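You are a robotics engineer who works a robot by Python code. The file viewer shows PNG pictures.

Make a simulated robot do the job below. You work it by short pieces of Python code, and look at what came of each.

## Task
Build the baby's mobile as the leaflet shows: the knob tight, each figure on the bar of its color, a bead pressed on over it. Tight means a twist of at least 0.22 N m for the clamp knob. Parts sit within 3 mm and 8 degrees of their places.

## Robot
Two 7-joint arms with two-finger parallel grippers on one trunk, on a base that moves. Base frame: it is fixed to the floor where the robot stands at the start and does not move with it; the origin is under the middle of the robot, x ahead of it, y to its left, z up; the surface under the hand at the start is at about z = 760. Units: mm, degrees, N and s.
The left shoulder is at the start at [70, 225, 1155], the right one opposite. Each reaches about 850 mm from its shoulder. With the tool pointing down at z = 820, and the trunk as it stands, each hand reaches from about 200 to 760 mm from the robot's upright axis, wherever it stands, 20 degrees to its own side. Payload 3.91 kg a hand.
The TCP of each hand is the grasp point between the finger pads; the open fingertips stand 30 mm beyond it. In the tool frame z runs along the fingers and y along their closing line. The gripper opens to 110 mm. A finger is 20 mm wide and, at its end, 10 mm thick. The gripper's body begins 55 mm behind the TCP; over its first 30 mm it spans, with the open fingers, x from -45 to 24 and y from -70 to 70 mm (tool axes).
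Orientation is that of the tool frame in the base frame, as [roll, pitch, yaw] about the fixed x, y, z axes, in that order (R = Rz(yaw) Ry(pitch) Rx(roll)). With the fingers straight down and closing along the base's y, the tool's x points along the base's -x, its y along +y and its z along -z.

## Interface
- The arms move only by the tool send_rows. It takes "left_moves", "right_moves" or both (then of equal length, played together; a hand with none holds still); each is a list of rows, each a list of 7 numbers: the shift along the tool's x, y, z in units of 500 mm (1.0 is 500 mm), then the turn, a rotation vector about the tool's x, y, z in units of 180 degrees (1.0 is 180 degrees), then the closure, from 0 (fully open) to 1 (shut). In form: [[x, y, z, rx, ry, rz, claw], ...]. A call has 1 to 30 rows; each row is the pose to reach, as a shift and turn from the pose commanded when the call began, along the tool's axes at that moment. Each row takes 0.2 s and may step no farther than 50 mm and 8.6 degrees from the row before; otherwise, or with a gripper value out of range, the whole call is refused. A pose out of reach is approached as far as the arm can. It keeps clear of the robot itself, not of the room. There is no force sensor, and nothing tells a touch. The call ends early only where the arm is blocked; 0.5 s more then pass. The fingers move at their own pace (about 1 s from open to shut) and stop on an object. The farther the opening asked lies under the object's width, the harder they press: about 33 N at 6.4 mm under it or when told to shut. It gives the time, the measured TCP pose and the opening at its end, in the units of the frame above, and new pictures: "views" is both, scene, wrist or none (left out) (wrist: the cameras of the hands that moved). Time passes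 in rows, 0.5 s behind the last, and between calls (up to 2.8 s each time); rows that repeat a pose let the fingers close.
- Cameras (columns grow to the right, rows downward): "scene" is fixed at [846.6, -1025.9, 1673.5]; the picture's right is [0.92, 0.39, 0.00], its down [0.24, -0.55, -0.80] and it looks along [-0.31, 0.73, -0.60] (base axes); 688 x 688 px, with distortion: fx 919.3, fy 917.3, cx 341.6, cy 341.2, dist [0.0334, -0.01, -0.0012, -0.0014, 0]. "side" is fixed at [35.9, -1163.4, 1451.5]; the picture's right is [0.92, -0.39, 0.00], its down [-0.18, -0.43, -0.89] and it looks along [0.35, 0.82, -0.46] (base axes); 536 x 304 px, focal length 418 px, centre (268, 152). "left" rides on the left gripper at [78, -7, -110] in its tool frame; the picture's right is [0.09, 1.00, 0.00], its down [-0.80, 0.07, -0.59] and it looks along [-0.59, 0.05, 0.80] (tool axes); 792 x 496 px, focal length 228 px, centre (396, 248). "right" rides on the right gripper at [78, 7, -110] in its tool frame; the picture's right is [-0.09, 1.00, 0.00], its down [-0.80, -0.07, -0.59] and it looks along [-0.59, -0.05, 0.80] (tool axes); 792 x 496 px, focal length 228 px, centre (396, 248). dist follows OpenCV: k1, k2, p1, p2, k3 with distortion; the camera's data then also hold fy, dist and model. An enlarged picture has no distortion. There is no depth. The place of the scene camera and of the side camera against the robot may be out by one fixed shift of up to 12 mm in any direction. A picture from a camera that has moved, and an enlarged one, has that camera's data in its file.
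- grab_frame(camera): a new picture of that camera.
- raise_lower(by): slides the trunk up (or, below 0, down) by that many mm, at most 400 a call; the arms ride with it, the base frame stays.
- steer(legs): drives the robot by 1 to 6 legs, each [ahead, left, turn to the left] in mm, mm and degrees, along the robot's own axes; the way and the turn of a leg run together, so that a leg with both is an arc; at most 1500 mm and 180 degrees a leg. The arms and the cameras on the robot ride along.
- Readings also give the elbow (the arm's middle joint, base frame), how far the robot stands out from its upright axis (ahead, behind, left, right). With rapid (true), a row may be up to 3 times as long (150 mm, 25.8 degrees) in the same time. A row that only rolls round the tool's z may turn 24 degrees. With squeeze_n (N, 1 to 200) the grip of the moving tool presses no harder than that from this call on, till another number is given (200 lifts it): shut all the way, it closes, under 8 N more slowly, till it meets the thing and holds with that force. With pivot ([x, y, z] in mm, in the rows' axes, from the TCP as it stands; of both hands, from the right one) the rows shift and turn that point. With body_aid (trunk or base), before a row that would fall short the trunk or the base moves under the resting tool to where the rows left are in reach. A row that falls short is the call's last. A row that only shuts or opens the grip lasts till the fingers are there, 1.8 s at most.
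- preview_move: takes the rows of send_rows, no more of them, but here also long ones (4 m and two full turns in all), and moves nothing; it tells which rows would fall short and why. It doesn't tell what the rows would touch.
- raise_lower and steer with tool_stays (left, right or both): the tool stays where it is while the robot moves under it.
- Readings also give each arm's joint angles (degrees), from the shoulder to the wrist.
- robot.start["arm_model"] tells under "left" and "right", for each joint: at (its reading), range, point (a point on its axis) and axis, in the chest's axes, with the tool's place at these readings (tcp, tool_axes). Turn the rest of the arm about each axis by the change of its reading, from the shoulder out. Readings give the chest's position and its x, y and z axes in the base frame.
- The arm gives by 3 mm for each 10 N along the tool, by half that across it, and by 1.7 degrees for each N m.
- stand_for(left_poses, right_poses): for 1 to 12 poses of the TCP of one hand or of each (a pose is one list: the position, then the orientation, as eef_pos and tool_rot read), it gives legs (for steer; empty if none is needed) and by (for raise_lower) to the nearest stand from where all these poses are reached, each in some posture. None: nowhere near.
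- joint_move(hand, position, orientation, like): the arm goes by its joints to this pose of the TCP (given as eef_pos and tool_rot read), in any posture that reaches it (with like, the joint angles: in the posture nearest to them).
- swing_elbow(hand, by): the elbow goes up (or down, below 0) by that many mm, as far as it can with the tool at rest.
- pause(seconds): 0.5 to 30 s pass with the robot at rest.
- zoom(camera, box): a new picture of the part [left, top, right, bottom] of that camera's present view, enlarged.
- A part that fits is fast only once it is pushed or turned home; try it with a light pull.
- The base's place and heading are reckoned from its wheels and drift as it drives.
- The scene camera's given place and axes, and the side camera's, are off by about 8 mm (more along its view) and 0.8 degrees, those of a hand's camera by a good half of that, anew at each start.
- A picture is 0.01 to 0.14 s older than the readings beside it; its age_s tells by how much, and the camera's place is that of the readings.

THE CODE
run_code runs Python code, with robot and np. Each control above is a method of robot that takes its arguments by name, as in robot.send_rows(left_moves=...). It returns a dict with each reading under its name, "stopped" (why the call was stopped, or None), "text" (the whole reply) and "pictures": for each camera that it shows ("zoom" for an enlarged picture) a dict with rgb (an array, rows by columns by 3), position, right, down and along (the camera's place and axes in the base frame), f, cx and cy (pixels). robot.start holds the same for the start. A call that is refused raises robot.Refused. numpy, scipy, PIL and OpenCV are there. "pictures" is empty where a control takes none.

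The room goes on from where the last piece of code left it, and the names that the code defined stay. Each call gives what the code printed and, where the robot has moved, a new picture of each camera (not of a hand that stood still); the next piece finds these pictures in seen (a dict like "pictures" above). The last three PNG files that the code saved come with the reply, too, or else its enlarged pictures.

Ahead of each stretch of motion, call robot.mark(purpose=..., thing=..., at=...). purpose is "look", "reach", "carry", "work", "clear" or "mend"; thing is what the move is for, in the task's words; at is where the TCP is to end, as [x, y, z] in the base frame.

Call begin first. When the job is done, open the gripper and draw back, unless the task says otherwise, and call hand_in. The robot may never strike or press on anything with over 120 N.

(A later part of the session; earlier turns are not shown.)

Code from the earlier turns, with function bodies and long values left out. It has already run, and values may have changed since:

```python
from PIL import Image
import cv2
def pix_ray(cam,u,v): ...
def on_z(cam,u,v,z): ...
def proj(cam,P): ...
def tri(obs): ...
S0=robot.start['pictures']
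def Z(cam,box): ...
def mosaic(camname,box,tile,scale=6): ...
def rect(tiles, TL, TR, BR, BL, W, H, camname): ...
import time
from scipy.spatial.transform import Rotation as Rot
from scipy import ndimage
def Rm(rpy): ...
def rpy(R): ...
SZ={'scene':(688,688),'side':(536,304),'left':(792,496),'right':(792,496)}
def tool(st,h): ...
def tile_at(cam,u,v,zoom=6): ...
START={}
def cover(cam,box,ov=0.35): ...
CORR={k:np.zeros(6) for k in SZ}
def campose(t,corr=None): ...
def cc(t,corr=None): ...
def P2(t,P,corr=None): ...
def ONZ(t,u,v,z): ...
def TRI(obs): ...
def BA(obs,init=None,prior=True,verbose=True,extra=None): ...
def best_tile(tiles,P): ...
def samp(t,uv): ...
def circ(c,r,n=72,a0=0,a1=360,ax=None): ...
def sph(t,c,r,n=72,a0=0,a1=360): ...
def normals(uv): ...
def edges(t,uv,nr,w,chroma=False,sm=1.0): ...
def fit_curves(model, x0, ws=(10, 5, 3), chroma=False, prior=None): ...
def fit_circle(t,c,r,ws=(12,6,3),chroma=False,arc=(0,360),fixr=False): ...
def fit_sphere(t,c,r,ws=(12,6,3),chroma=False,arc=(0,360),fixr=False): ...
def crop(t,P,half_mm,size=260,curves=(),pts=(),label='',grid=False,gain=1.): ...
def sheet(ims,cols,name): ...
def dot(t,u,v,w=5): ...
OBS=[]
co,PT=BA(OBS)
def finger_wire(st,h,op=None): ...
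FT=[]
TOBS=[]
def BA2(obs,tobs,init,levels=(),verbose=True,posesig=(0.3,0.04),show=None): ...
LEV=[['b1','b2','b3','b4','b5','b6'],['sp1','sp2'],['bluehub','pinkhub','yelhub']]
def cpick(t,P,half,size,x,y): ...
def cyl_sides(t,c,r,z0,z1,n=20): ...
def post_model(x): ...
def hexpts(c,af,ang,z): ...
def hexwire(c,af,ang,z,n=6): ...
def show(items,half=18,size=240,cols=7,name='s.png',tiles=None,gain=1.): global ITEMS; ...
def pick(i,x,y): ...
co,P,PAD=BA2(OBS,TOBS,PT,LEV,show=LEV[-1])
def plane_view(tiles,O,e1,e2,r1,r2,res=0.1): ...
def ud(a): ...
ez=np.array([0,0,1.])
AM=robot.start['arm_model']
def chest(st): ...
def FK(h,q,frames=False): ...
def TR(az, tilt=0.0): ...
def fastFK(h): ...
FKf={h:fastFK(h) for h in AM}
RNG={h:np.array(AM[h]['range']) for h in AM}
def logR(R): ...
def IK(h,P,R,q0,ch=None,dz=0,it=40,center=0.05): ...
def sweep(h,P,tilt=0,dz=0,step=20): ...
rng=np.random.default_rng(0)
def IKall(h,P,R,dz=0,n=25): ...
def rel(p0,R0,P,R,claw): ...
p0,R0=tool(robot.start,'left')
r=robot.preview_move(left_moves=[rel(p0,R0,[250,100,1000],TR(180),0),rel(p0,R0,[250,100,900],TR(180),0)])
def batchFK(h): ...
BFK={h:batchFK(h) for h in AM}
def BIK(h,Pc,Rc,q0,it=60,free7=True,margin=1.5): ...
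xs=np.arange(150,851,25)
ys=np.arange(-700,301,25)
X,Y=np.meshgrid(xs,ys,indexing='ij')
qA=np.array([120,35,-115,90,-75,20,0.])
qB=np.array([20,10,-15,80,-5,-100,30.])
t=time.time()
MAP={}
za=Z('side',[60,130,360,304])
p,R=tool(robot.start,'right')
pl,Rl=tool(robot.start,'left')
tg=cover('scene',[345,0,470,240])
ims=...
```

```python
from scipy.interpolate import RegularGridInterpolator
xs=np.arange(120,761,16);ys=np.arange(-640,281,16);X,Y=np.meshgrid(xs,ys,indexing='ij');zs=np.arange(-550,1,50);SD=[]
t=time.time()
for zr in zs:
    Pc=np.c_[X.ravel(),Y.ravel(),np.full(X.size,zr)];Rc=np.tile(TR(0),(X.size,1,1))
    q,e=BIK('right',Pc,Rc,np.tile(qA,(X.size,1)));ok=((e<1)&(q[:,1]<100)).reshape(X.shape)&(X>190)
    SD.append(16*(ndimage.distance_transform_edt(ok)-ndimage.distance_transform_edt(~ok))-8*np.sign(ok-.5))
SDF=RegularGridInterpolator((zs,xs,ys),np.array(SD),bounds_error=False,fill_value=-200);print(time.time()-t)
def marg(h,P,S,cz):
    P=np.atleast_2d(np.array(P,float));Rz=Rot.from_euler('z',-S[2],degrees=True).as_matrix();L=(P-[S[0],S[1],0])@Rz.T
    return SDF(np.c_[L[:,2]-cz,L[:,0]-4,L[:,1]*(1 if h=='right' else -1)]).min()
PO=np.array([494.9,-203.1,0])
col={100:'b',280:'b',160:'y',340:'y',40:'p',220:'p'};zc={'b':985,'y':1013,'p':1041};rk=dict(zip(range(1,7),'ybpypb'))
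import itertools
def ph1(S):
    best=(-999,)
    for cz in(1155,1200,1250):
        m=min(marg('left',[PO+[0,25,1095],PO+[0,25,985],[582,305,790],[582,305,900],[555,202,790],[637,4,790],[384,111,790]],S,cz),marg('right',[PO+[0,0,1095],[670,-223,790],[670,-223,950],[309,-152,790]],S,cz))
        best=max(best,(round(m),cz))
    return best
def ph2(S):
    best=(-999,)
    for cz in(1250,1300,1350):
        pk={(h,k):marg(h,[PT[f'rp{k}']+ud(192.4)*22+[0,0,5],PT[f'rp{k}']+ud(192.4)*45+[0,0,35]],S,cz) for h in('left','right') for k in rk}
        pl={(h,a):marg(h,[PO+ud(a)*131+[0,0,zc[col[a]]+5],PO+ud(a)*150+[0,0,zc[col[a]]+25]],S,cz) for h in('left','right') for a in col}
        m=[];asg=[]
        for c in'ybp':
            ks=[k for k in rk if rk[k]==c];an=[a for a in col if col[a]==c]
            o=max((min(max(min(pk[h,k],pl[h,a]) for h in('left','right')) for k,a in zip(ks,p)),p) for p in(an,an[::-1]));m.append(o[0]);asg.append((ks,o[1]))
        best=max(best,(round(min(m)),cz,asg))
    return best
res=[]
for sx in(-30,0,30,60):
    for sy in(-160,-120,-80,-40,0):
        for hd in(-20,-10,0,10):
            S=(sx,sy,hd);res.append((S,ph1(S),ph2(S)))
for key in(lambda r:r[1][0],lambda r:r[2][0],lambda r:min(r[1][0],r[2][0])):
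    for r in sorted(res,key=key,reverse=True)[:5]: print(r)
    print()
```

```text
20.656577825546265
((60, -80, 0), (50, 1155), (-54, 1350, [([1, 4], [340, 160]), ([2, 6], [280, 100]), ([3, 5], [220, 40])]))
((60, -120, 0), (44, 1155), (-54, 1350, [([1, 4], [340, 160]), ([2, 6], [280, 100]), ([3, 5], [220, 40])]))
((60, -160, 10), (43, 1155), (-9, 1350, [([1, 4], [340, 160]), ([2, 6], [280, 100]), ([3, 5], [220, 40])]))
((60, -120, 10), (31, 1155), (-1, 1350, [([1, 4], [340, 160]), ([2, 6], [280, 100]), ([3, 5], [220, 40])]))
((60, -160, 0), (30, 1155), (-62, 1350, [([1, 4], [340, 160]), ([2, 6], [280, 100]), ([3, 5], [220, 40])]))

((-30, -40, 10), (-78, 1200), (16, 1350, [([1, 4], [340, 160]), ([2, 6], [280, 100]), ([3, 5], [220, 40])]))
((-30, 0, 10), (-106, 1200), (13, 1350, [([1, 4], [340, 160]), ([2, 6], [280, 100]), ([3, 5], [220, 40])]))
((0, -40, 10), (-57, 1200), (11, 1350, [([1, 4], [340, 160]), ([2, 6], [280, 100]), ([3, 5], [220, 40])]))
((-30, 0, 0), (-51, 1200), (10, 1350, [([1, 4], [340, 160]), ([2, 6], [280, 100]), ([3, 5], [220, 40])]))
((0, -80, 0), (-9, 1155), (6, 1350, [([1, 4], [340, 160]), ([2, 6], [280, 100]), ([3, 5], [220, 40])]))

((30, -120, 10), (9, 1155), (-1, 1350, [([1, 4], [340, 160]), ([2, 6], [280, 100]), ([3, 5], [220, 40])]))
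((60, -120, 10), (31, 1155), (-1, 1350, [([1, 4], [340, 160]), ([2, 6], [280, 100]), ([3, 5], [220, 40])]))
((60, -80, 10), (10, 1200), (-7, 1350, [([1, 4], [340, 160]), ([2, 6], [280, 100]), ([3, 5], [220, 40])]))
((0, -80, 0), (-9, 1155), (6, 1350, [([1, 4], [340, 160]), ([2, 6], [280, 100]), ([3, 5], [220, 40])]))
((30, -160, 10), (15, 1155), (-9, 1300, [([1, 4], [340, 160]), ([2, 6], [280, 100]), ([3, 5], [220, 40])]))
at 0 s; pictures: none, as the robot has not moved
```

```python
STAND={0:np.zeros(6)};CUR={'stand':0,'st':robot.start}
def stT(k,S=None):
    s=(S or STAND)[k];return Rot.from_rotvec(np.radians(s[3:])).as_matrix(),s[:3]
PIV=np.array([450.,-50,850])
def toW(k,C,R,S=None):
    Q,d=stT(k,S);return Q@(C-PIV)+PIV+d,Q@R
def campose(t,corr=None):
    c=(corr or CORR)[t['cam']]
    if 'R0' not in t:
        R0=np.array([t['right'],t['down'],t['along']],float).T;U,_,Vt=np.linalg.svd(R0);t['R0']=U@Vt
    C,R=np.array(t['position'],float),t['R0']
    if t['cam'] in('left','right'): C,R=toW(t.get('stand',0),C,R)
    if 'dp' in t: c=c+t['dp']
    return C+R@c[:3], R@Rot.from_rotvec(np.radians(c[3:])).as_matrix()
def tile_at(cam,u,v,zoom=6):
    W,H=SZ[cam];w=int(round(W/zoom));hh=int(round(H/zoom))
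    x=int(np.clip(round(u-w/2),0,W-w));y=int(np.clip(round(v-hh/2),0,H-hh))
    t=dict(Z(cam,[x,y,x+w,y+hh]));t['cam']=cam;t['stand']=CUR['stand'];return t
def frame(cam):
    t=dict(robot.grab_frame(camera=cam)['pictures'][cam]);t['cam']=cam;t['stand']=CUR['stand'];return t
def PR(v): return TR(v[3],v[4])@Rot.from_euler('x',v[5],degrees=True).as_matrix()
def toV(p,R,azref):
    a=Rot.from_matrix(R@np.eye(3)).as_matrix()@np.eye(3)
    e=Rot.from_matrix(R@np.diag([1,-1,-1.])).as_euler('ZYX',degrees=True)
    az=e[0]+360*round((azref-e[0])/360);return np.array([*p,az,-e[1],e[2]])
v=np.array([1,2,3,110,-45,2.]);print(toV(v[:3],PR(v),100))
def meas(h,st=None):
    st=st or CUR['st'];p,R=toW(CUR['stand'],*tool(st,h));return toV(p,R,CMD[h][3])
CMD={'left':np.array([0,0,0,180,0,0,110.]),'right':np.array([0,0,0,180,0,0,110.])}
for h in CMD: CMD[h][:6]=meas(h)
def W_(P,az,tilt=0,op=None,v=200,w=40,roll=0): return dict(P=np.array(P,float),az=az,tilt=tilt,roll=roll,op=op,v=v,w=w)
def plan(h,wps,T=0.5,start=None):
    cur=(CMD[h] if start is None else start).copy();ts=[0];vs=[cur]
    for w in wps:
        if 'wait' in w: ts.append(ts[-1]+w['wait']);vs.append(vs[-1].copy());continue
        n=np.array([*w['P'],w['az'],w['tilt'],w['roll'],vs[-1][6] if w['op'] is None else w['op']]);d=n-vs[-1]
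        ts.append(ts[-1]+max(np.linalg.norm(d[:3])/w['v'],np.linalg.norm(d[3:6])/w['w'],abs(d[6])/110,.02));vs.append(n)
    vs=np.array(vs);tot=ts[-1]+T;n=max(1,int(np.ceil(tot/.2-1e-6)));tt=np.arange(1,n+1)*tot/n
    o=np.linspace(-T,0,21)
    return np.stack([np.interp(tt[:,None]+o,ts,vs[:,k]).mean(1) for k in range(7)],-1)
def rows_of(c0,path):
    R0=PR(c0);return [[float(x) for x in rel(c0[:3],R0,v[:3],PR(v),float(np.clip(1-v[6]/110,0,1)))] for v in path]
def pad2(paths):
    n=max(len(p) for p in paths.values());return {h:np.vstack([p,np.repeat(p[-1:],n-len(p),0)]) for h,p in paths.items()},n
LOG=[]
def run(views='none',**kw):
    paths={h:kw.pop(h) for h in('left','right') if h in kw};paths,n=pad2(paths)
    k=-(-n//30);cuts=[round(i*n/k) for i in range(k+1)]
    for a,b in zip(cuts,cuts[1:]):
        r=robot.send_rows(views=views,**{h+'_moves':rows_of(CMD[h],p[a:b]) for h,p in paths.items()},**kw);CUR['st']=r
        for h,p in paths.items(): CMD[h]=p[b-1].copy()
        LOG.append((r,{h:CMD[h].copy() for h in CMD},CUR['stand']))
        bad=r['stopped'] or 'short' in r['text']
        if bad: print('!!',r['text']);break
    for h in paths: print(h,'t',r['clock'],'meas',meas(h).round(2),'err',(meas(h)-CMD[h][:6]).round(2),'op',r[h+'_opening'],'q',r[h+'_joint angles'],'cz',r['chest position'][2])
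    return not bad
def preview(**paths):
    paths,n=pad2(paths);idx=np.unique(np.round(np.linspace(0,n-1,min(n,30))).astype(int))
    r=robot.preview_move(**{h+'_moves':rows_of(CMD[h],p[idx]) for h,p in paths.items()});print('preview',n,'rows:',r['text'])
robot.mark(purpose='reach',thing='stand (step so that both hands reach its post)',at=[540,-2,1026])
r=robot.steer(legs=[[60,-100,0]]);CUR['st']=r;CUR['stand']=1;STAND[1]=np.zeros(6);print(r['text'])
```

```text
[  1.   2.   3. 110. -45.   2.]
clock: 1.8
left_eef_pos: [543.0, -2.6, 1025.7]
left_tool_rot: [179.9, -0.1, 179.8]
left_opening: 109.8
left_joint angles: [122.9, 25.4, -107.9, 96.8, -83.8, 28.8, 158.3]
left_elbow: [367.7, 239.1, 1303.7]
right_eef_pos: [446.9, -318.4, 1027.9]
right_tool_rot: [179.9, -0.1, 180.0]
right_opening: 109.9
right_joint angles: [139.8, 51.9, -118.7, 124.8, -83.9, 30.7, 157.0]
right_elbow: [265.6, -553.6, 1300.8]
trunk travel left (down, up): [-650.0, 290.0]
robot x, y, heading: [62.0, -101.5, 0.1]
stands out: [530.0, 265.0, 407.0, 525.0]
chest position: [65.4, -100.0, 1154.4]
chest axes: [[1.0, -0.0008, -0.0041], [0.0008, 1.0, 0.0007], [0.0041, -0.0007, 1.0]]
at 2 s; pictures: scene, right, left, side
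```

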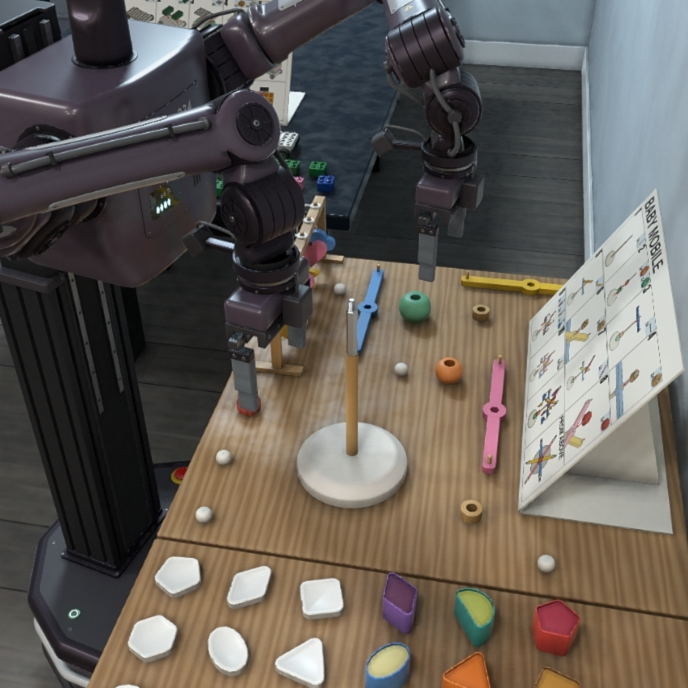

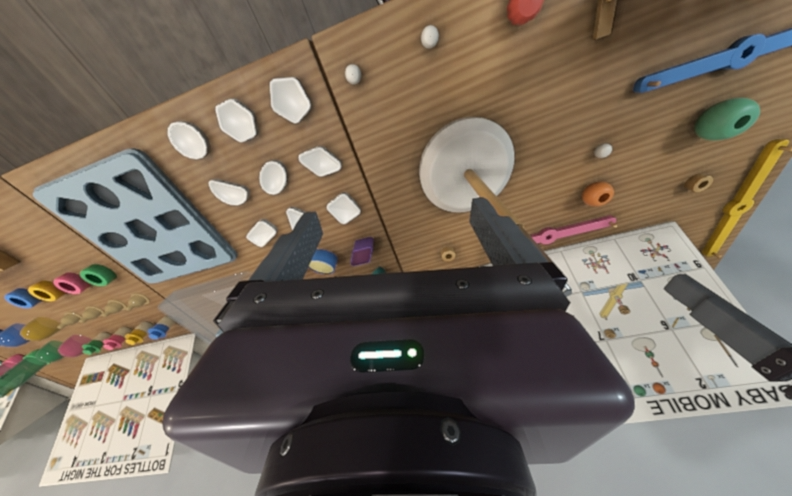

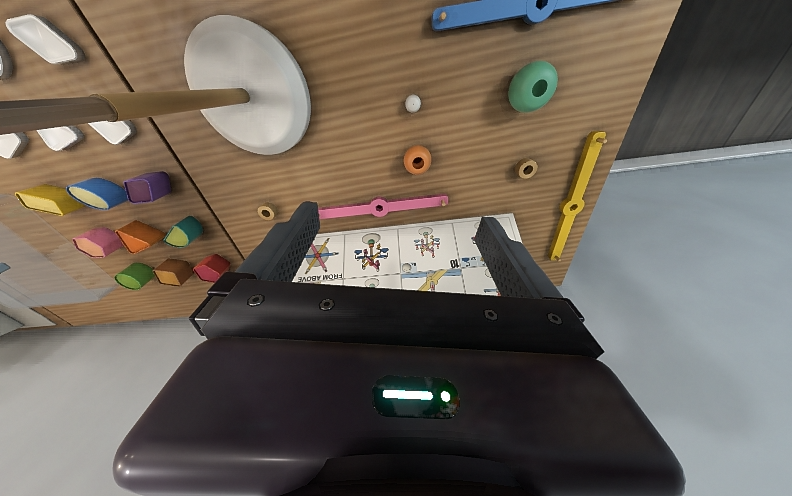

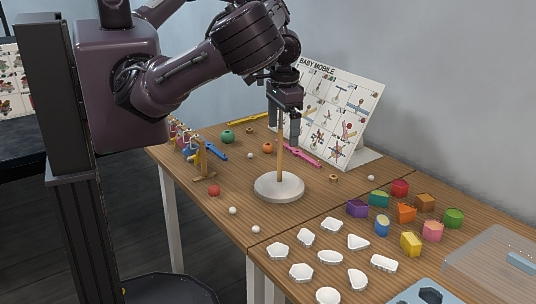

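```python
FR={h:frame(h) for h in('left','right')}
for h in FR:
    p,R=tool(CUR['st'],h);c=FR[h]
    print(h,(c['position']-S0[h]['position']).round(2),(R.T@(c['position']-p)).round(2),(R.T@np.array([c['right'],c['down'],c['along']]).T).T.round(4))
KIND={**{f'b{i}':('dot',) for i in range(1,7)},'knob':('dot',),'green':('circ',8.7),'orange':('circ',8.7),'sp1':('circ',7.3),'sp2':('circ',7.3)}
def observe(cam,names,fr=None,w=8,add=True,disp=True):
    fr=fr or frame(cam);out=[]
    for n in names:
        P=PT[n];C,R=campose(fr)
        if (P-C)@R[:,2]<20: continue
        u,v=P2(fr,P)[0];W,H=SZ[cam]
        if not(6<u<W-6 and 6<v<H-6): continue
        k=KIND[n];dist=(P-C)@R[:,2];zoom=6 if k[0]=='dot' else float(np.clip(dist*H/fr['f']/(4.2*k[1]),2,6))
        t=tile_at(cam,u,v,zoom);u0,v0=P2(t,P)[0];cur=[]
        if k[0]=='dot':
            uv=dot(t,u0,v0,w)
            if uv is None: continue
            Q=ONZ(t,*uv,P[2]);e=0
        else:
            Q,r,e=fit_circle(t,P,k[1],ws=(w*1.5,w*.7,3,2));uv=P2(t,Q)[0];cur=[circ(Q,r,24)];e=(round(r,2),round(e,2))
        out.append((n,t,uv[0],uv[1],.5));print(cam,n,(Q-P).round(2)[:2],e,end=' | ')
        observe.ims.append(crop(t,Q,14,170,curves=cur,pts=[Q],label=n+' '+cam))
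    print();return out
observe.ims=[]
new=observe('left',['b4','green','orange','sp1','sp2'],FR['left'],w=12)+observe('right',['b1','b2','b4','green','orange','sp1','sp2','knob'],FR['right'],w=12)
sheet(observe.ims,7,'s.png')
```

```text
left [  62.1 -101.5    0.9] [  78.07   -8.08 -112.38] [[ 0.0905  0.9959 -0.    ]
 [-0.8014  0.0728 -0.5937]
 [-0.5912  0.0538  0.8048]]
right [  61.5 -100.8    0.9] [  75.6     7.2  -111.76] [[-8.820e-02  9.961e-01  1.000e-04]
 [-8.008e-01 -7.090e-02 -5.947e-01]
 [-5.924e-01 -5.250e-02  8.040e-01]]
left b4 [ 0.74 -0.96] 0 | left green [ 0.73 -0.64] (np.float64(8.73), 0.07) | left orange [ 0.99 -0.91] (np.float64(8.72), 0.06) | left sp1 [ 1.06 -0.53] (np.float64(7.32), 0.05) | left sp2 [ 1.23 -1.72] (np.float64(7.34), 0.05) | 
right b1 [ 0.85 -0.93] 0 | right b2 [ 0.95 -1.25] 0 | right b4 [ 1.01 -0.18] 0 | right green [ 0.68 -0.08] (np.float64(8.67), 0.09) | right orange [1.23 0.14] (np.float64(8.66), 0.06) | right sp1 [0.9 0.1] (np.float64(7.25), 0.1) | right sp2 [ 2.22 -0.14] (np.float64(7.24), 0.06) |
at 2 s; pictures: s.png
```

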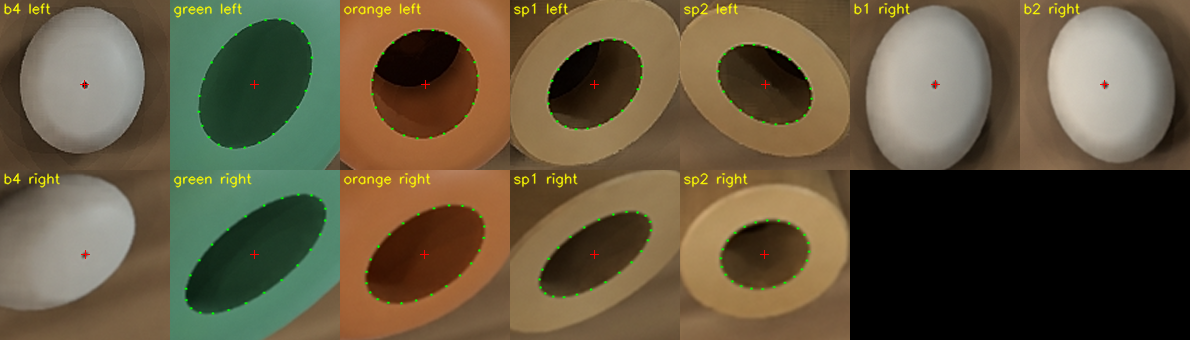

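```python
from scipy.sparse import lil_matrix
# nominal mounts
def orth(M): U,_,Vt=np.linalg.svd(M);return U@Vt
MOUNT={'left':(np.array([77.7,-7.1,-110.4]),orth(np.array([[.0895,.9960,0],[-.8014,.0720,-.5937],[-.5913,.0531,.8047]]).T)),
'right':(np.array([77.7,7.1,-110.4]),orth(np.array([[-.0895,.9960,0],[-.8014,-.0720,-.5937],[-.5913,-.0531,.8047]]).T))}
DP={}
def pkey(t): return (t['cam'],t.get('stand',0))+tuple(np.round(t['position'],1).tolist())+tuple(np.round(t['right'],4).tolist())
def R0of(t):
    if 'R0' not in t: t['R0']=orth(np.array([t['right'],t['down'],t['along']],float).T)
    return t['R0']
def nompose(t):
    C,R=np.array(t['position'],float),R0of(t)
    if t['cam'] in('left','right'):
        C,R=toW(t.get('stand',0),C,R);d=DP.get(pkey(t))
        if d is not None: C,R=C+R@d[:3],R@Rot.from_rotvec(np.radians(d[3:])).as_matrix()
    return C,R
def campose(t,corr=None):
    c=(corr or CORR)[t['cam']];C,R=nompose(t)
    return C+R@c[:3], R@Rot.from_rotvec(np.radians(c[3:])).as_matrix()
def toolof(t):
    C,R=nompose(t);m,Q=MOUNT[t['cam']];RT=R@Q.T;return C-RT@m,RT
# tool observations: (tile,u,v,sig,hand tile of that moment,sx,sy,op)
TOBS=[(t,u,v,s,(S0['left'] if p[1]>0 else S0['right']),sx,sy,op) for t,u,v,s,p,R,sx,sy,op in TOBS] if len(TOBS[0])==9 else TOBS
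def BA3(show=(),verbose=True,ps=(0.5,0.05),commit=True):
    global PAD
    cnt={}
    for o in OBS: cnt[o[0]]=cnt.get(o[0],0)+1
    names=sorted(n for n in cnt if cnt[n]>1);obs=[o for o in OBS if cnt[o[0]]>1]
    P0=np.array([PT[n] if n in PT else TRI([(o[1],o[2],o[3]) for o in obs if o[0]==n])[0] for n in names])
    cams=list(SZ);ni={n:i for i,n in enumerate(names)};hand=lambda t:t['cam'] in('left','right')
    poses=list(dict.fromkeys([pkey(o[1]) for o in obs if hand(o[1])]+[pkey(o[4]) for o in TOBS]));pi={k:i for i,k in enumerate(poses)};ns=max(STAND)
    def prep(ts): return dict(C=np.array([t['position'] for t in ts],float),R=np.array([R0of(t) for t in ts]),c=np.array([cams.index(t['cam']) for t in ts]),s=np.array([t.get('stand',0) if hand(t) else 0 for t in ts]),p=np.array([pi[pkey(t)] if hand(t) else len(poses) for t in ts]),f=np.array([t['f'] for t in ts]))
    nxy=lambda t,u,v:[(u-t['cx'])/t['f'],(v-t['cy'])/t.get('fy',t['f'])]
    A=prep([o[1] for o in obs]);A['xy']=np.array([nxy(*o[1:4]) for o in obs]);As=np.array([o[4] for o in obs]);Ai=np.array([ni[o[0]] for o in obs])
    B=prep([o[0] for o in TOBS]);B['xy']=np.array([nxy(*o[:3]) for o in TOBS]);Bs=np.array([o[3] for o in TOBS]);Hh=prep([o[4] for o in TOBS])
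    Bq=np.array([o[5:8] for o in TOBS],float);Bm=np.array([MOUNT[o[4]['cam']][0] for o in TOBS]);BQ=np.array([MOUNT[o[4]['cam']][1] for o in TOBS])
    sig=np.array([[6,6,9,.6,.6,.6],[6,6,9,.6,.6,.6],[3,3,4,.35,.35,.35],[3,3,4,.35,.35,.35]]);psv=np.array([ps[0]]*3+[ps[1]]*3);ssig=np.array([4,4,.3,.03,.03,.4])
    n0=27+6*ns;n1=n0+3*len(names)
    x0=np.concatenate([CORR[c] for c in cams]+[PAD]+[STAND[k] for k in range(1,ns+1)]+[P0.ravel()]+[DP.get(k,np.zeros(6)) for k in poses])
    E=lambda w:Rot.from_rotvec(np.radians(w)).as_matrix();mv=lambda M,v:np.einsum('nij,nj->ni',M,v);mt=lambda M,v:np.einsum('nji,nj->ni',M,v)
    def parts(x):
        co=x[:24].reshape(4,6);pad=x[24:27];st=np.vstack([np.zeros(6),x[27:n0].reshape(-1,6)]);P=x[n0:n1].reshape(-1,3);dp=np.vstack([x[n1:].reshape(-1,6),np.zeros(6)])
        Es,Ed,Ec=E(st[:,3:]),E(dp[:,3:]),E(co[:,3:])
        def nom(D):
            Q=Es[D['s']];C=mv(Q,D['C']-PIV)+PIV+st[D['s'],:3];R=Q@D['R'];return C+mv(R,dp[D['p'],:3]),R@Ed[D['p']]
        def res(D,X):
            C,R=nom(D);q=mt(Ec[D['c']],mt(R,X-C)-co[D['c'],:3]);return (q[:,:2]/q[:,2:]-D['xy'])*D['f'][:,None]
        C,R=nom(Hh);q=np.c_[Bq[:,0]*pad[0],Bq[:,1]*(Bq[:,2]/2+pad[1]),np.full(len(Bq),pad[2])]
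        return co,pad,st,P,dp,res(A,P[Ai]),res(B,C+mv(R,mt(BQ,q-Bm)))
    LV=[[ni[n] for n in L if n in ni] for L in LEV];LV=[L for L in LV if len(L)>1]
    def f(x):
        co,pad,st,P,dp,ra,rb=parts(x)
        return np.concatenate([(ra/As[:,None]).ravel(),(rb/Bs[:,None]).ravel(),(co/sig).ravel(),(pad-[10,0,30])/[.4,.5,.3],(dp[:-1]/psv).ravel(),(st[1:]/ssig).ravel()]+[(P[L,2]-P[L,2].mean())/.1 for L in LV])
    x=x0.copy()
    for it in range(6):
        r=f(x);J=np.stack([(f(x+1e-4*np.eye(len(x))[i])-r)/1e-4 for i in range(len(x))],1) if it in(0,2) else J
        w=1/np.sqrt(1+(r/2)**2);Hs=J.T@(J*w[:,None]);x=x-np.linalg.solve(Hs,J.T@(w*r))
    co,pad,st,P,dp,ra,rb=parts(x);sd=np.sqrt(np.diag(np.linalg.inv(Hs)))
    if commit:
        CORR.update({c:co[i] for i,c in enumerate(cams)});PT.update({n:P[i] for i,n in enumerate(names)});PAD=pad;DP.update({k:dp[i] for k,i in pi.items()});STAND.update({k:st[k] for k in range(1,ns+1)})
    if verbose:
        for i,c in enumerate(cams): print(c,co[i].round(2),'+-',sd[6*i:6*i+6].round(2))
        print('pad',pad.round(2),'tool res/sig',np.round(np.linalg.norm(rb,axis=1)/Bs,1),'stand',st[-1].round(2))
        for k in poses[-5:]: print(' dp',k[:5],dp[pi[k]].round(2))
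        e=np.linalg.norm(ra,axis=1)/As;print('res rms',np.sqrt((e**2).mean()).round(2),'bad',[(obs[j][0],obs[j][1]['cam'],round(e[j],1)) for j in np.where(e>3)[0]])
        for n in show:
            if n in ni: i=ni[n];print(n,P[i].round(2),'+-',sd[n0+3*i:n0+3*i+3].round(1))
OBS+=new
BA3(show=['green','orange','b1','b4','sp1','sp2'])
for h in FR: print(h,toV(*toolof(FR[h]),180).round(2),toV(*toolof(S0[h]),180).round(2))
```

```text
scene [-0.55  2.95  7.54 -0.61 -0.55  0.23] +- [1.81 0.93 2.27 0.04 0.08 0.06]
side [ 6.41  0.57 12.68 -0.25  0.32 -0.16] +- [1.83 1.05 2.33 0.04 0.08 0.05]
left [-2.41 -2.27  0.5   0.14 -0.07 -0.25] +- [0.31 0.4  0.49 0.09 0.08 0.08]
right [-0.34  2.49 -8.61  0.12  0.49  0.32] +- [0.3  0.35 0.5  0.07 0.07 0.07]
pad [ 9.67  0.81 30.01] tool res/sig [0.3 1.1 0.3 0.8 0.4 1.  0.1 0.2 0.1 0.9 0.2 0.6 0.9 0.4] stand [-0.74  0.59 -0.28  0.01  0.01 -0.02]
 dp ('right', 0, 310.0, -210.6, 1138.9) [ 0.17  0.01 -0.65 -0.02  0.   -0.03]
 dp ('left', 0, 403.0, 90.9, 1137.3) [-0.25  0.42 -0.1  -0.01 -0.02 -0.  ]
 dp ('left', 1, 465.1, -10.6, 1138.2) [ 0.14 -0.22  0.56  0.01  0.02 -0.01]
 dp ('right', 1, 371.5, -311.4, 1139.8) [-0.15 -0.2   0.09  0.03  0.01  0.03]
res rms 0.42 bad []
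green [454.78 159.88 800.76] +- [0.5 0.6 0.6]
orange [557.23  28.4  791.92] +- [0.5 0.5 0.6]
b1 [ 328.45 -261.24  776.87] +- [0.6 0.6 0.6]
b4 [485.95  12.32 776.89] +- [0.5 0.5 0.6]
sp1 [556.01 202.09 776.95] +- [0.6 0.7 0.7]
sp2 [ 670.42 -223.49  776.96] +- [0.7 0.6 0.7]
left [ 5.42060e+02 -2.80000e+00  1.02679e+03  1.79860e+02  1.20000e-01
 -1.20000e-01] [ 4.81030e+02  9.76100e+01  1.02724e+03  1.79880e+02 -1.00000e-02
  0.00000e+00]
right [ 4.48170e+02 -3.17790e+02  1.02878e+03  1.80030e+02  7.00000e-02
 -1.30000e-01] [ 3.87320e+02 -2.17310e+02  1.02901e+03  1.80060e+02  1.00000e-02
 -6.00000e-02]
at 2 s; pictures: none, as the robot has not moved
```

```python
np.set_printoptions(suppress=True,linewidth=160)
def boxpts(x,y,z,st=6):
    g=[np.linspace(a,b,max(2,int(np.ceil((b-a)/st))+1)) for a,b in(x,y,z)];G=np.stack(np.meshgrid(*g,indexing='ij'),-1)
    m=np.zeros(G.shape[:3],bool);m[[0,-1]]=1;m[:,[0,-1]]=1;m[:,:,[0,-1]]=1;return G[m]
def cylpts(r,z0,z1): return np.concatenate([circ([0,0,z],r,24) for z in np.linspace(z0,z1,int((z1-z0)/8)+2)])
def toolpts(h,op):
    yc=MOUNT[h][0][1];d={'finger':np.concatenate([boxpts((-10,10),sorted((s*op/2,s*(op/2+10))),(0,30),5) for s in(-1,1)]+[boxpts((-11,11),sorted((s*op/2,s*(op/2+14))),(-55,0)) for s in(-1,1)]),
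    'body':np.concatenate([boxpts((-24,24),(-max(64,op/2+15),max(64,op/2+15)),(-105,-55)),boxpts((-45,-24),(-24,24),(-102,-55)),cylpts(39,-145,-105),cylpts(50,-230,-150)]),
    'cam':np.concatenate([boxpts((70,105),(yc-16,yc+16),(-145,-104)),boxpts((37,70),(yc-6,yc+6),(-148,-120))])}
    return d
def d_caps(a,b,r):
    a=np.array(a,float);b=np.array(b,float)
    def f(P):
        t=np.clip((P-a)@(b-a)/max((b-a)@(b-a),1e-9),0,1);return np.linalg.norm(P-a-t[:,None]*(b-a),axis=1)-r
    return f
def d_box(c,R,hs):
    def f(P):
        q=np.abs((P-c)@R)-hs;return np.linalg.norm(np.maximum(q,0),axis=1)+np.minimum(q.max(1),0)
    return f
def d_cyl(c,r,z0,z1):
    def f(P):
        q=np.c_[np.linalg.norm(P[:,:2]-c[:2],axis=1)-r,np.abs(P[:,2]-(z0+z1)/2)-(z1-z0)/2];return np.linalg.norm(np.maximum(q,0),axis=1)+np.minimum(q.max(1),0)
    return f
RZ=lambda a:Rot.from_euler('z',a,degrees=True).as_matrix()
def d_bar(c,a,z0): 
    fs=[d_box(np.array([*c[:2],z0+6]),RZ(a),np.array([119,9,6.5])),d_cyl(np.array(c),17,z0,z0+13)]+[d_cyl(np.array(c)+s*109.5*ud(a),3,z0,z0+27) for s in(-1,1)]
    return lambda P:np.min([f(P) for f in fs],0)
BL,BR,TL=np.array([632,221,760.]),np.array([724,-187,760.]),np.array([778,250,1024.])
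e1=(BL-BR)/np.linalg.norm(BL-BR);e2=TL-BL;e2-=e1*(e2@e1);L2=np.linalg.norm(e2);e2/=L2
ENV={'table':lambda P:P[:,2]-760,'post':d_cyl(PO,8,760,1042),'base':d_cyl(PO,76,760,791),
'leaflet':d_box((BL+BR)/2+e2*L2/2,np.array([e1,e2,np.cross(e1,e2)]).T,np.array([213,L2/2,3])),
'rail':d_box(np.array([*((PT['rp1']+PT['rp6'])/2)[:2],890]),RZ(102.4),np.array([172,9,10.5])),
'figs':d_box(np.array([*((PT['rp1']+PT['rp6'])/2)[:2],845]),RZ(102.4),np.array([132,34,52])),
'blue':d_bar(PT['bluehub'],102.4,760),'yel':d_bar(PT['yelhub'],12.5,760),'pink':d_bar(PT['pinkhub'],102.4,760),
'green':d_caps(PT['green']-20*ez,PT['green']-20*ez,26.5),'orange':d_caps(PT['orange']-16*ez,PT['orange']-16*ez,21),'knob':d_cyl(PT['knob'],18,760,785),
'sp1':d_cyl(PT['sp1'],14,760,777),'sp2':d_cyl(PT['sp2'],14,760,777),'toys':d_box(np.array([700,-700,780.]),RZ(12.4),np.array([330,310,30]))}
for i in range(1,7): ENV[f'b{i}']=d_cyl(PT[f'b{i}'],10.5,760,777)
for i,(n,s) in enumerate((('rp1',-1),('rp6',1))):
    c=PT[n]+s*ud(102.4)*41;ENV[f'leg{i}']=d_box(np.array([c[0],c[1],825]),RZ(102.4),np.array([7,9,65]));ENV[f'foot{i}']=d_box(np.array([c[0],c[1],763]),RZ(102.4),np.array([9,42,4]))
def chestW():
    cp,cR=chest(CUR['st']);return toW(CUR['stand'],cp,cR)
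def check(h,path,held=None,skip=(),lim=25,arm=True):
    full=np.vstack([CMD[h],path]);full=np.vstack([np.linspace(a,b,3,endpoint=False) for a,b in zip(full,full[1:])]+[full[-1:]]);best={}
    q=np.array(CUR['st'][h+'_joint angles']);ch=chestW();emax=0;cache={}
    for i,v in enumerate(full):
        R=PR(v);k=round(v[6]);d=dict(cache.setdefault(k,None) or toolpts(h,k));cache[k]=d;d=dict(d)
        if held is not None: d['held']=held
        d={n:P@R.T+v[:3] for n,P in d.items()}
        if arm and i%3==0:
            q,e=IK(h,v[:3],R,q,ch=ch,it=12,center=.02);emax=max(emax,e);pts=FKf[h](q)[2]@ch[1].T+ch[0];d['arm']=np.concatenate([np.linspace(pts[j],pts[j+1],12) for j in(2,3,4)])
        for n,P in d.items():
            for en,f in ENV.items():
                if en in skip: continue
                m=f(P).min()-(55 if n=='arm' else 0)
                if m<best.get((n,en),(lim,))[0]: best[n,en]=(round(float(m),1),round(i/3,1))
    print(h,len(path),'rows; near:',sorted(best.items(),key=lambda kv:kv[1][0]),'ikerr',round(emax,1),'q',q.round(0))
for h in CMD: CMD[h][:6]=toV(*toolof(FR[h]),180)
def tcp_for(P,az,tilt,off): return np.array(P)-TR(az,tilt)@np.array(off,float)
G=PT['green']-[0,0,20];OFFB=[2,0,21]
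gp=tcp_for(G,110,-45,OFFB);zt=TR(110,-45)[:,2];print(gp,zt)
pL=plan('left',[W_(gp-zt*75+[0,0,40],110,-45,80,v=170,w=36),W_(gp-zt*55,110,-45,80,v=100)])
pR=plan('right',[W_([400,-400,1010],200,0,60,v=120),W_([400,-410,900],210,0,60,v=120)])
check('left',pL);check('right',pR);preview(left=pL,right=pR)
# whole ball route
B1=tcp_for([*PO[:2],1078],120,-45,OFFB);B2=tcp_for([*PO[:2],813],120,-45,OFFB)
pp=np.vstack([pL,plan('left',[W_(gp,110,-45,80),W_(gp+[0,0,120],110,-45,53),W_(B1+[0,70,0],120,-45),W_(B1,120,-45),W_(B2,120,-45)],start=pL[-1])])
check('left',pp,skip=['green']);preview(left=pp)
```

```text
[450.18199515 172.50910551 797.02026123] [ 0.24184476 -0.66446302 -0.70710678]
left 17 rows; near: [] ikerr 0.0 q [  83.   98. -108.  116.  -39.   26.   40.]
right 12 rows; near: [] ikerr 0.0 q [ 127.   78. -128.  131.  -84.    5.  111.]
preview 17 rows: every row is in reach
left 41 rows; near: [(('finger', 'base'), (10.0, 41.0)), (('body', 'post'), (12.5, 36.3)), (('finger', 'post'), (15.3, 33.3)), (('finger', 'blue'), (22.6, 19.0))] ikerr 0.0 q [ 70.  31. -97. 112. -31. -30.  87.]
preview 41 rows: every row is in reach
at 2 s; pictures: scene, side
```

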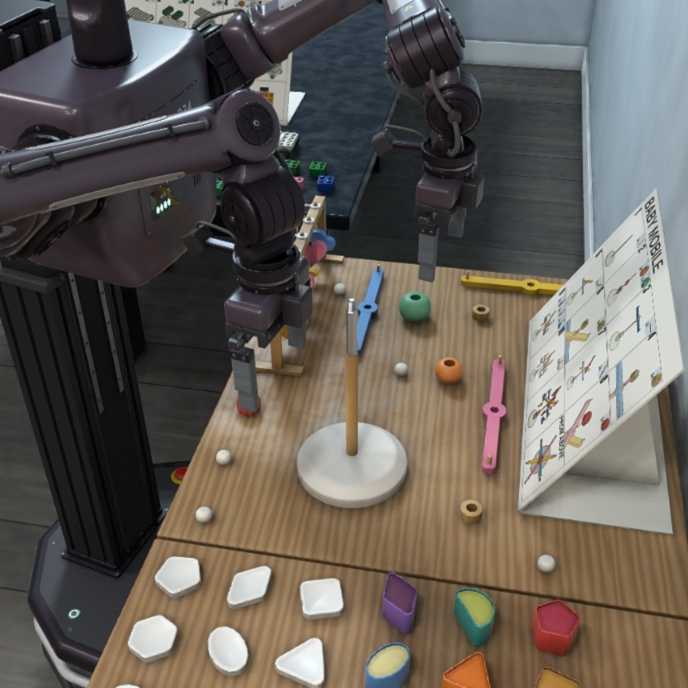

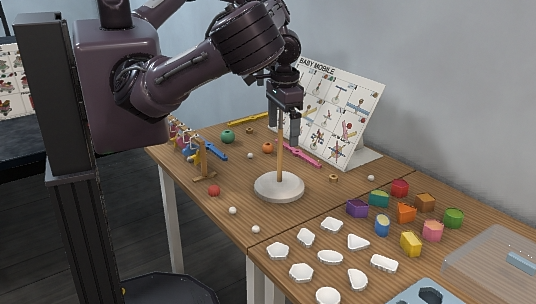

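```python
robot.mark(purpose='reach',thing='green ball',at=[round(x) for x in gp])
run(left=pL,right=pR)
observe.ims=[];FR={h:frame(h) for h in('left','right')}
for h in FR: print(h,(toV(*toolof(FR[h]),CMD[h][3])-CMD[h][:6]).round(2))
new=observe('left',['b4','b5','b6','green','orange','sp1','knob'],FR['left'],w=12)+observe('right',['b1','b2','knob','sp2','b4','orange'],FR['right'],w=12)
sheet(observe.ims,7,'s.png')
```

```text
left t 6.4 meas [435.37 211.1  833.48 109.88 -45.18  -0.19] err [-1.51  2.04 -2.43 -0.12 -0.18 -0.19] op 80.7 q [105.7, 100.1, -128.9, 115.1, -43.5, 25.2, 36.9] cz 1158.2
right t 6.4 meas [ 397.22 -408.7   900.65  209.88    0.4     0.28] err [-2.78  1.3   0.65 -0.12  0.4   0.28] op 60.5 q [141.5, 74.5, -144.8, 132.8, -79.0, 5.7, 112.8] cz 1158.2
left [-1.34  1.   -1.87 -0.23 -0.14 -0.35]
right [-3.   -0.42 -0.46 -0.01  0.4   0.2 ]
left b4 [-2.5   7.09] 0 | left b5 [1.3 2.8] 0 | left b6 [1.96 5.61] 0 | left green [-2.34  4.56] (np.float64(8.44), 0.08) | left orange [-2.45  3.55] (np.float64(3.09), 0.26) | left sp1 [-4.01  2.37] (np.float64(7.17), 0.06) | left knob [ 4.47 20.73] 0 | 
right b1 [-0.22  1.41] 0 | right b2 [-0.06  2.46] 0 | right knob [-1.43 -4.08] 0 | right sp2 [-0.8   1.26] (np.float64(3.77), 0.39) | right b4 [-2.62 -5.52] 0 | right orange [0.58 0.63] (np.float64(8.05), 0.59) |
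at 6 s; pictures: scene, right, left, side, s.png
```

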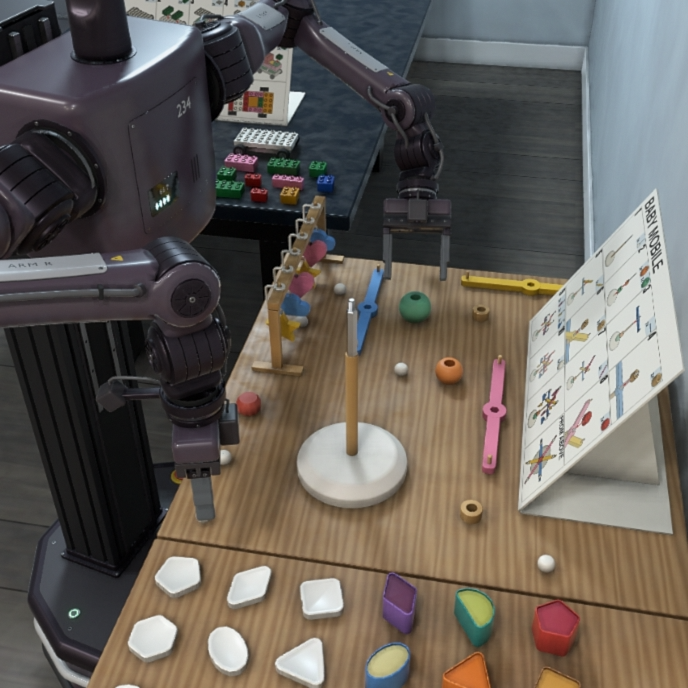

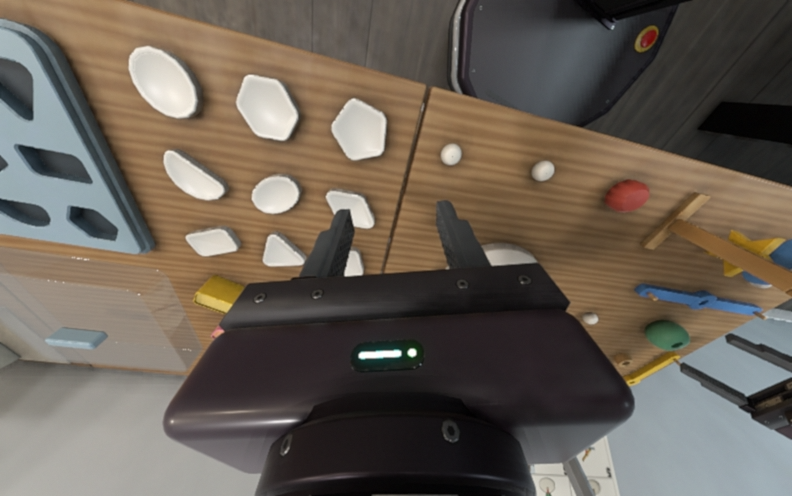

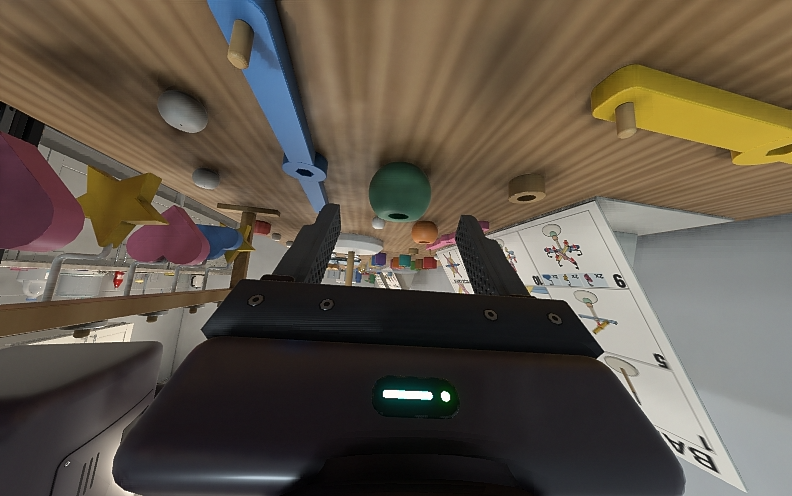

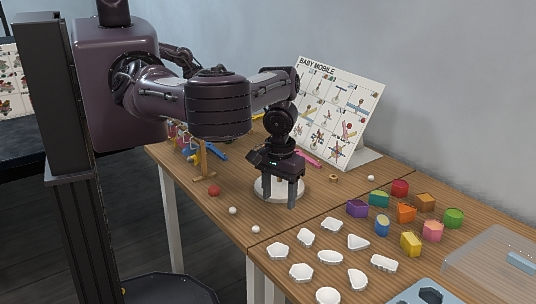

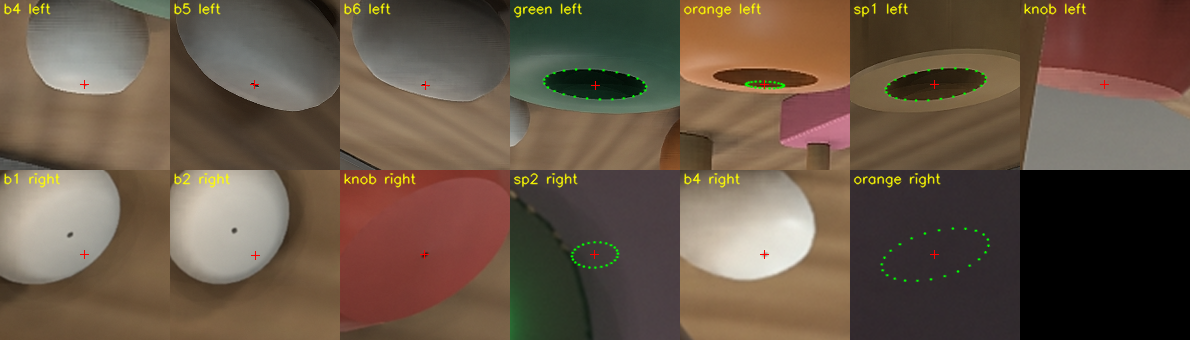

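```python
def dot2(t,u,v,w,rpx):
    g=t['rgb'].astype(np.float32).mean(-1);s=max(rpx*.75,.9)
    d=ndimage.gaussian_filter(g,2.2*s)-ndimage.gaussian_filter(g,s)
    hxx=ndimage.gaussian_filter(g,1.2*s,order=(0,2));hyy=ndimage.gaussian_filter(g,1.2*s,order=(2,0));hxy=ndimage.gaussian_filter(g,1.2*s,order=(1,1))
    lam=((hxx+hyy)/2-np.sqrt(((hxx-hyy)/2)**2+hxy**2))*s*s/(ndimage.gaussian_filter(g,3*s)+20)*100
    yy,xx=np.mgrid[:g.shape[0],:g.shape[1]];m=np.where((xx-u)**2+(yy-v)**2<w*w,lam,-1)
    j,i=np.unravel_index(m.argmax(),m.shape);lab,_=ndimage.label(d>.4*d[j,i]);mk=(lab==lab[j,i])&((xx-i)**2+(yy-j)**2<(3*s+1)**2)
    if d[j,i]<=0: return i+.5,j+.5,0
    cy,cx=ndimage.center_of_mass(d*mk);return cx+.5,cy+.5,float(m[j,i])
def fit_shift(t,curve,ws,chroma=False):
    # fits a shift across the view of a known curve
    C,R=campose(t);m=lambda x:[(t,curve+R[:,:2]@x)]
    x,e,d=fit_curves(m,[0,0],ws,chroma);return R[:,:2]@x,e
def coarse_shift(t,curve,w):
    g=t['rgb'].astype(np.float32);gx=ndimage.gaussian_filter(g,(1.5,1.5,0),order=(0,1,0));gy=ndimage.gaussian_filter(g,(1.5,1.5,0),order=(1,0,0))
    uv=P2(t,curve);nr=normals(uv);H,W=g.shape[:2];o=np.arange(-w,w+1,1.5);ox,oy=np.meshgrid(o,o)
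    X=np.clip((uv[:,0]+ox[...,None]).astype(int),0,W-1);Y=np.clip((uv[:,1]+oy[...,None]).astype(int),0,H-1)
    sc=np.sqrt(np.linalg.norm(gx[Y,X]*nr[:,:1]+gy[Y,X]*nr[:,1:],axis=-1)).mean(-1);k=sc.argmax()
    C,R=campose(t);dist=(curve.mean(0)-C)@R[:,2];return R[:,:2]@np.array([ox.flat[k],oy.flat[k]])*dist/t['f']
def observe(cam,names,fr=None,mm=3.5):
    fr=fr or frame(cam);out=[]
    for n in names:
        P=PT[n];C,R=campose(fr);dist=(P-C)@R[:,2]
        if dist<20: continue
        u,v=P2(fr,P)[0];W,H=SZ[cam]
        if not(4<u<W-4 and 4<v<H-4): continue
        k=KIND[n];zoom=6 if k[0]=='dot' else float(np.clip(dist*H/fr['f']/(3*k[1]+3*mm),2,6))
        t=tile_at(cam,u,v,zoom);u0,v0=P2(t,P)[0];cur=[];pm=t['f']/dist
        if k[0]=='dot':
            *uv,e=dot2(t,u0,v0,mm*pm,.45*pm);ok=e>.5;sh=R[:,:2]@(np.array(uv)-[u0,v0])/pm
        else:
            cv=circ(P,k[1]);sh=coarse_shift(t,cv,mm*pm);s2,e=fit_shift(t,cv+sh,(3,2));sh=sh+s2;uv=P2(t,P+sh)[0];cur=[circ(P+sh,k[1],24)];ok=e<.45
        if ok: out.append((n,t,uv[0],uv[1],.5 if k[0]=='dot' or k[1]>4 else .9))
        print(n,(R.T@sh).round(2)[:2],round(e,2),'' if ok else 'X',end=' | ')
        observe.ims.append(crop(t,P+sh,14,170,curves=cur,pts=[P+sh],label=n+' '+cam+('' if ok else ' X')))
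    print();return out
for n in('blueA','blueB','yelA','yelB','pinkA','pinkB')+tuple(f'rp{i}' for i in range(1,7)): KIND[n]=('circ',2.1)
observe.ims=[]
new=observe('left',['b4','b5','b6','green','orange','sp1','blueB','yelA'],FR['left'],mm=3)+observe('right',['b1','b2','knob','b4','green'],FR['right'],mm=6)
sheet(observe.ims,7,'s.png')
def finger_tiles(specs,half=24,size=400,cols=4):
    global FT
    FT=[];ims=[]
    for h,s,c in specs:
        p,R=toolof(FR[h]);op=CUR['st'][h+'_opening'];P=p+R@[0,s*(op/2+3),22];fr=FR[h] if c==h else S0[c]
        t=tile_at(c,*P2(fr,P)[0],4 if c==h else 6)
        pts=[p+R@[x*PAD[0],s*(op/2+PAD[1]),PAD[2]] for x in(1,-1)]
        ims.append(crop(t,P,half,size,pts=pts,label=f'{len(FT)} {h} {s} {c}',gain=1.5));FT.append((h,s,t,crop.last[1:],size,cols,FR[h],op))
    sheet(ims,cols,'f.png')
def fpick(i,sx,x,y,sig=.3):
    h,s,t,(u0,v0,sc),size,cols,fr,op=FT[i];p,R=toolof(fr);C,Rc=campose(t)
    TOBS.append((t,u0+(x-i%cols*size+.5)/sc,v0+(y-i//cols*size+.5)/sc,sig*t['f']/((p-C)@Rc[:,2]),fr,sx,s,op))
finger_tiles([(h,s,c) for h in('left','right') for s in(-1,1) for c in(h,'scene')]+[('right',-1,'side'),('right',1,'side')])
```

```text
b4 [-0.03 -1.81] 1.82  | b5 [ 0.38 -1.25] 6.37  | b6 [ 0.45 -1.53] 3.85  | green [-0.27 -1.49] 0.15  | orange [-0.24 -1.89] 0.09  | sp1 [-0.6  -1.55] 0.06  | blueB [ 0.88 -0.1 ] 0.33  | yelA [-0.71 -0.76] 0.31  | 
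b1 [-1.24 -2.92] 9.56  | b2 [-1.28 -3.  ] 11.66  | knob [-1.21 -2.79] 7.61  | b4 [-1.48 -2.95] 4.16  | green [-1.33 -2.73] 0.15  |
at 6 s; pictures: s.png, f.png
```

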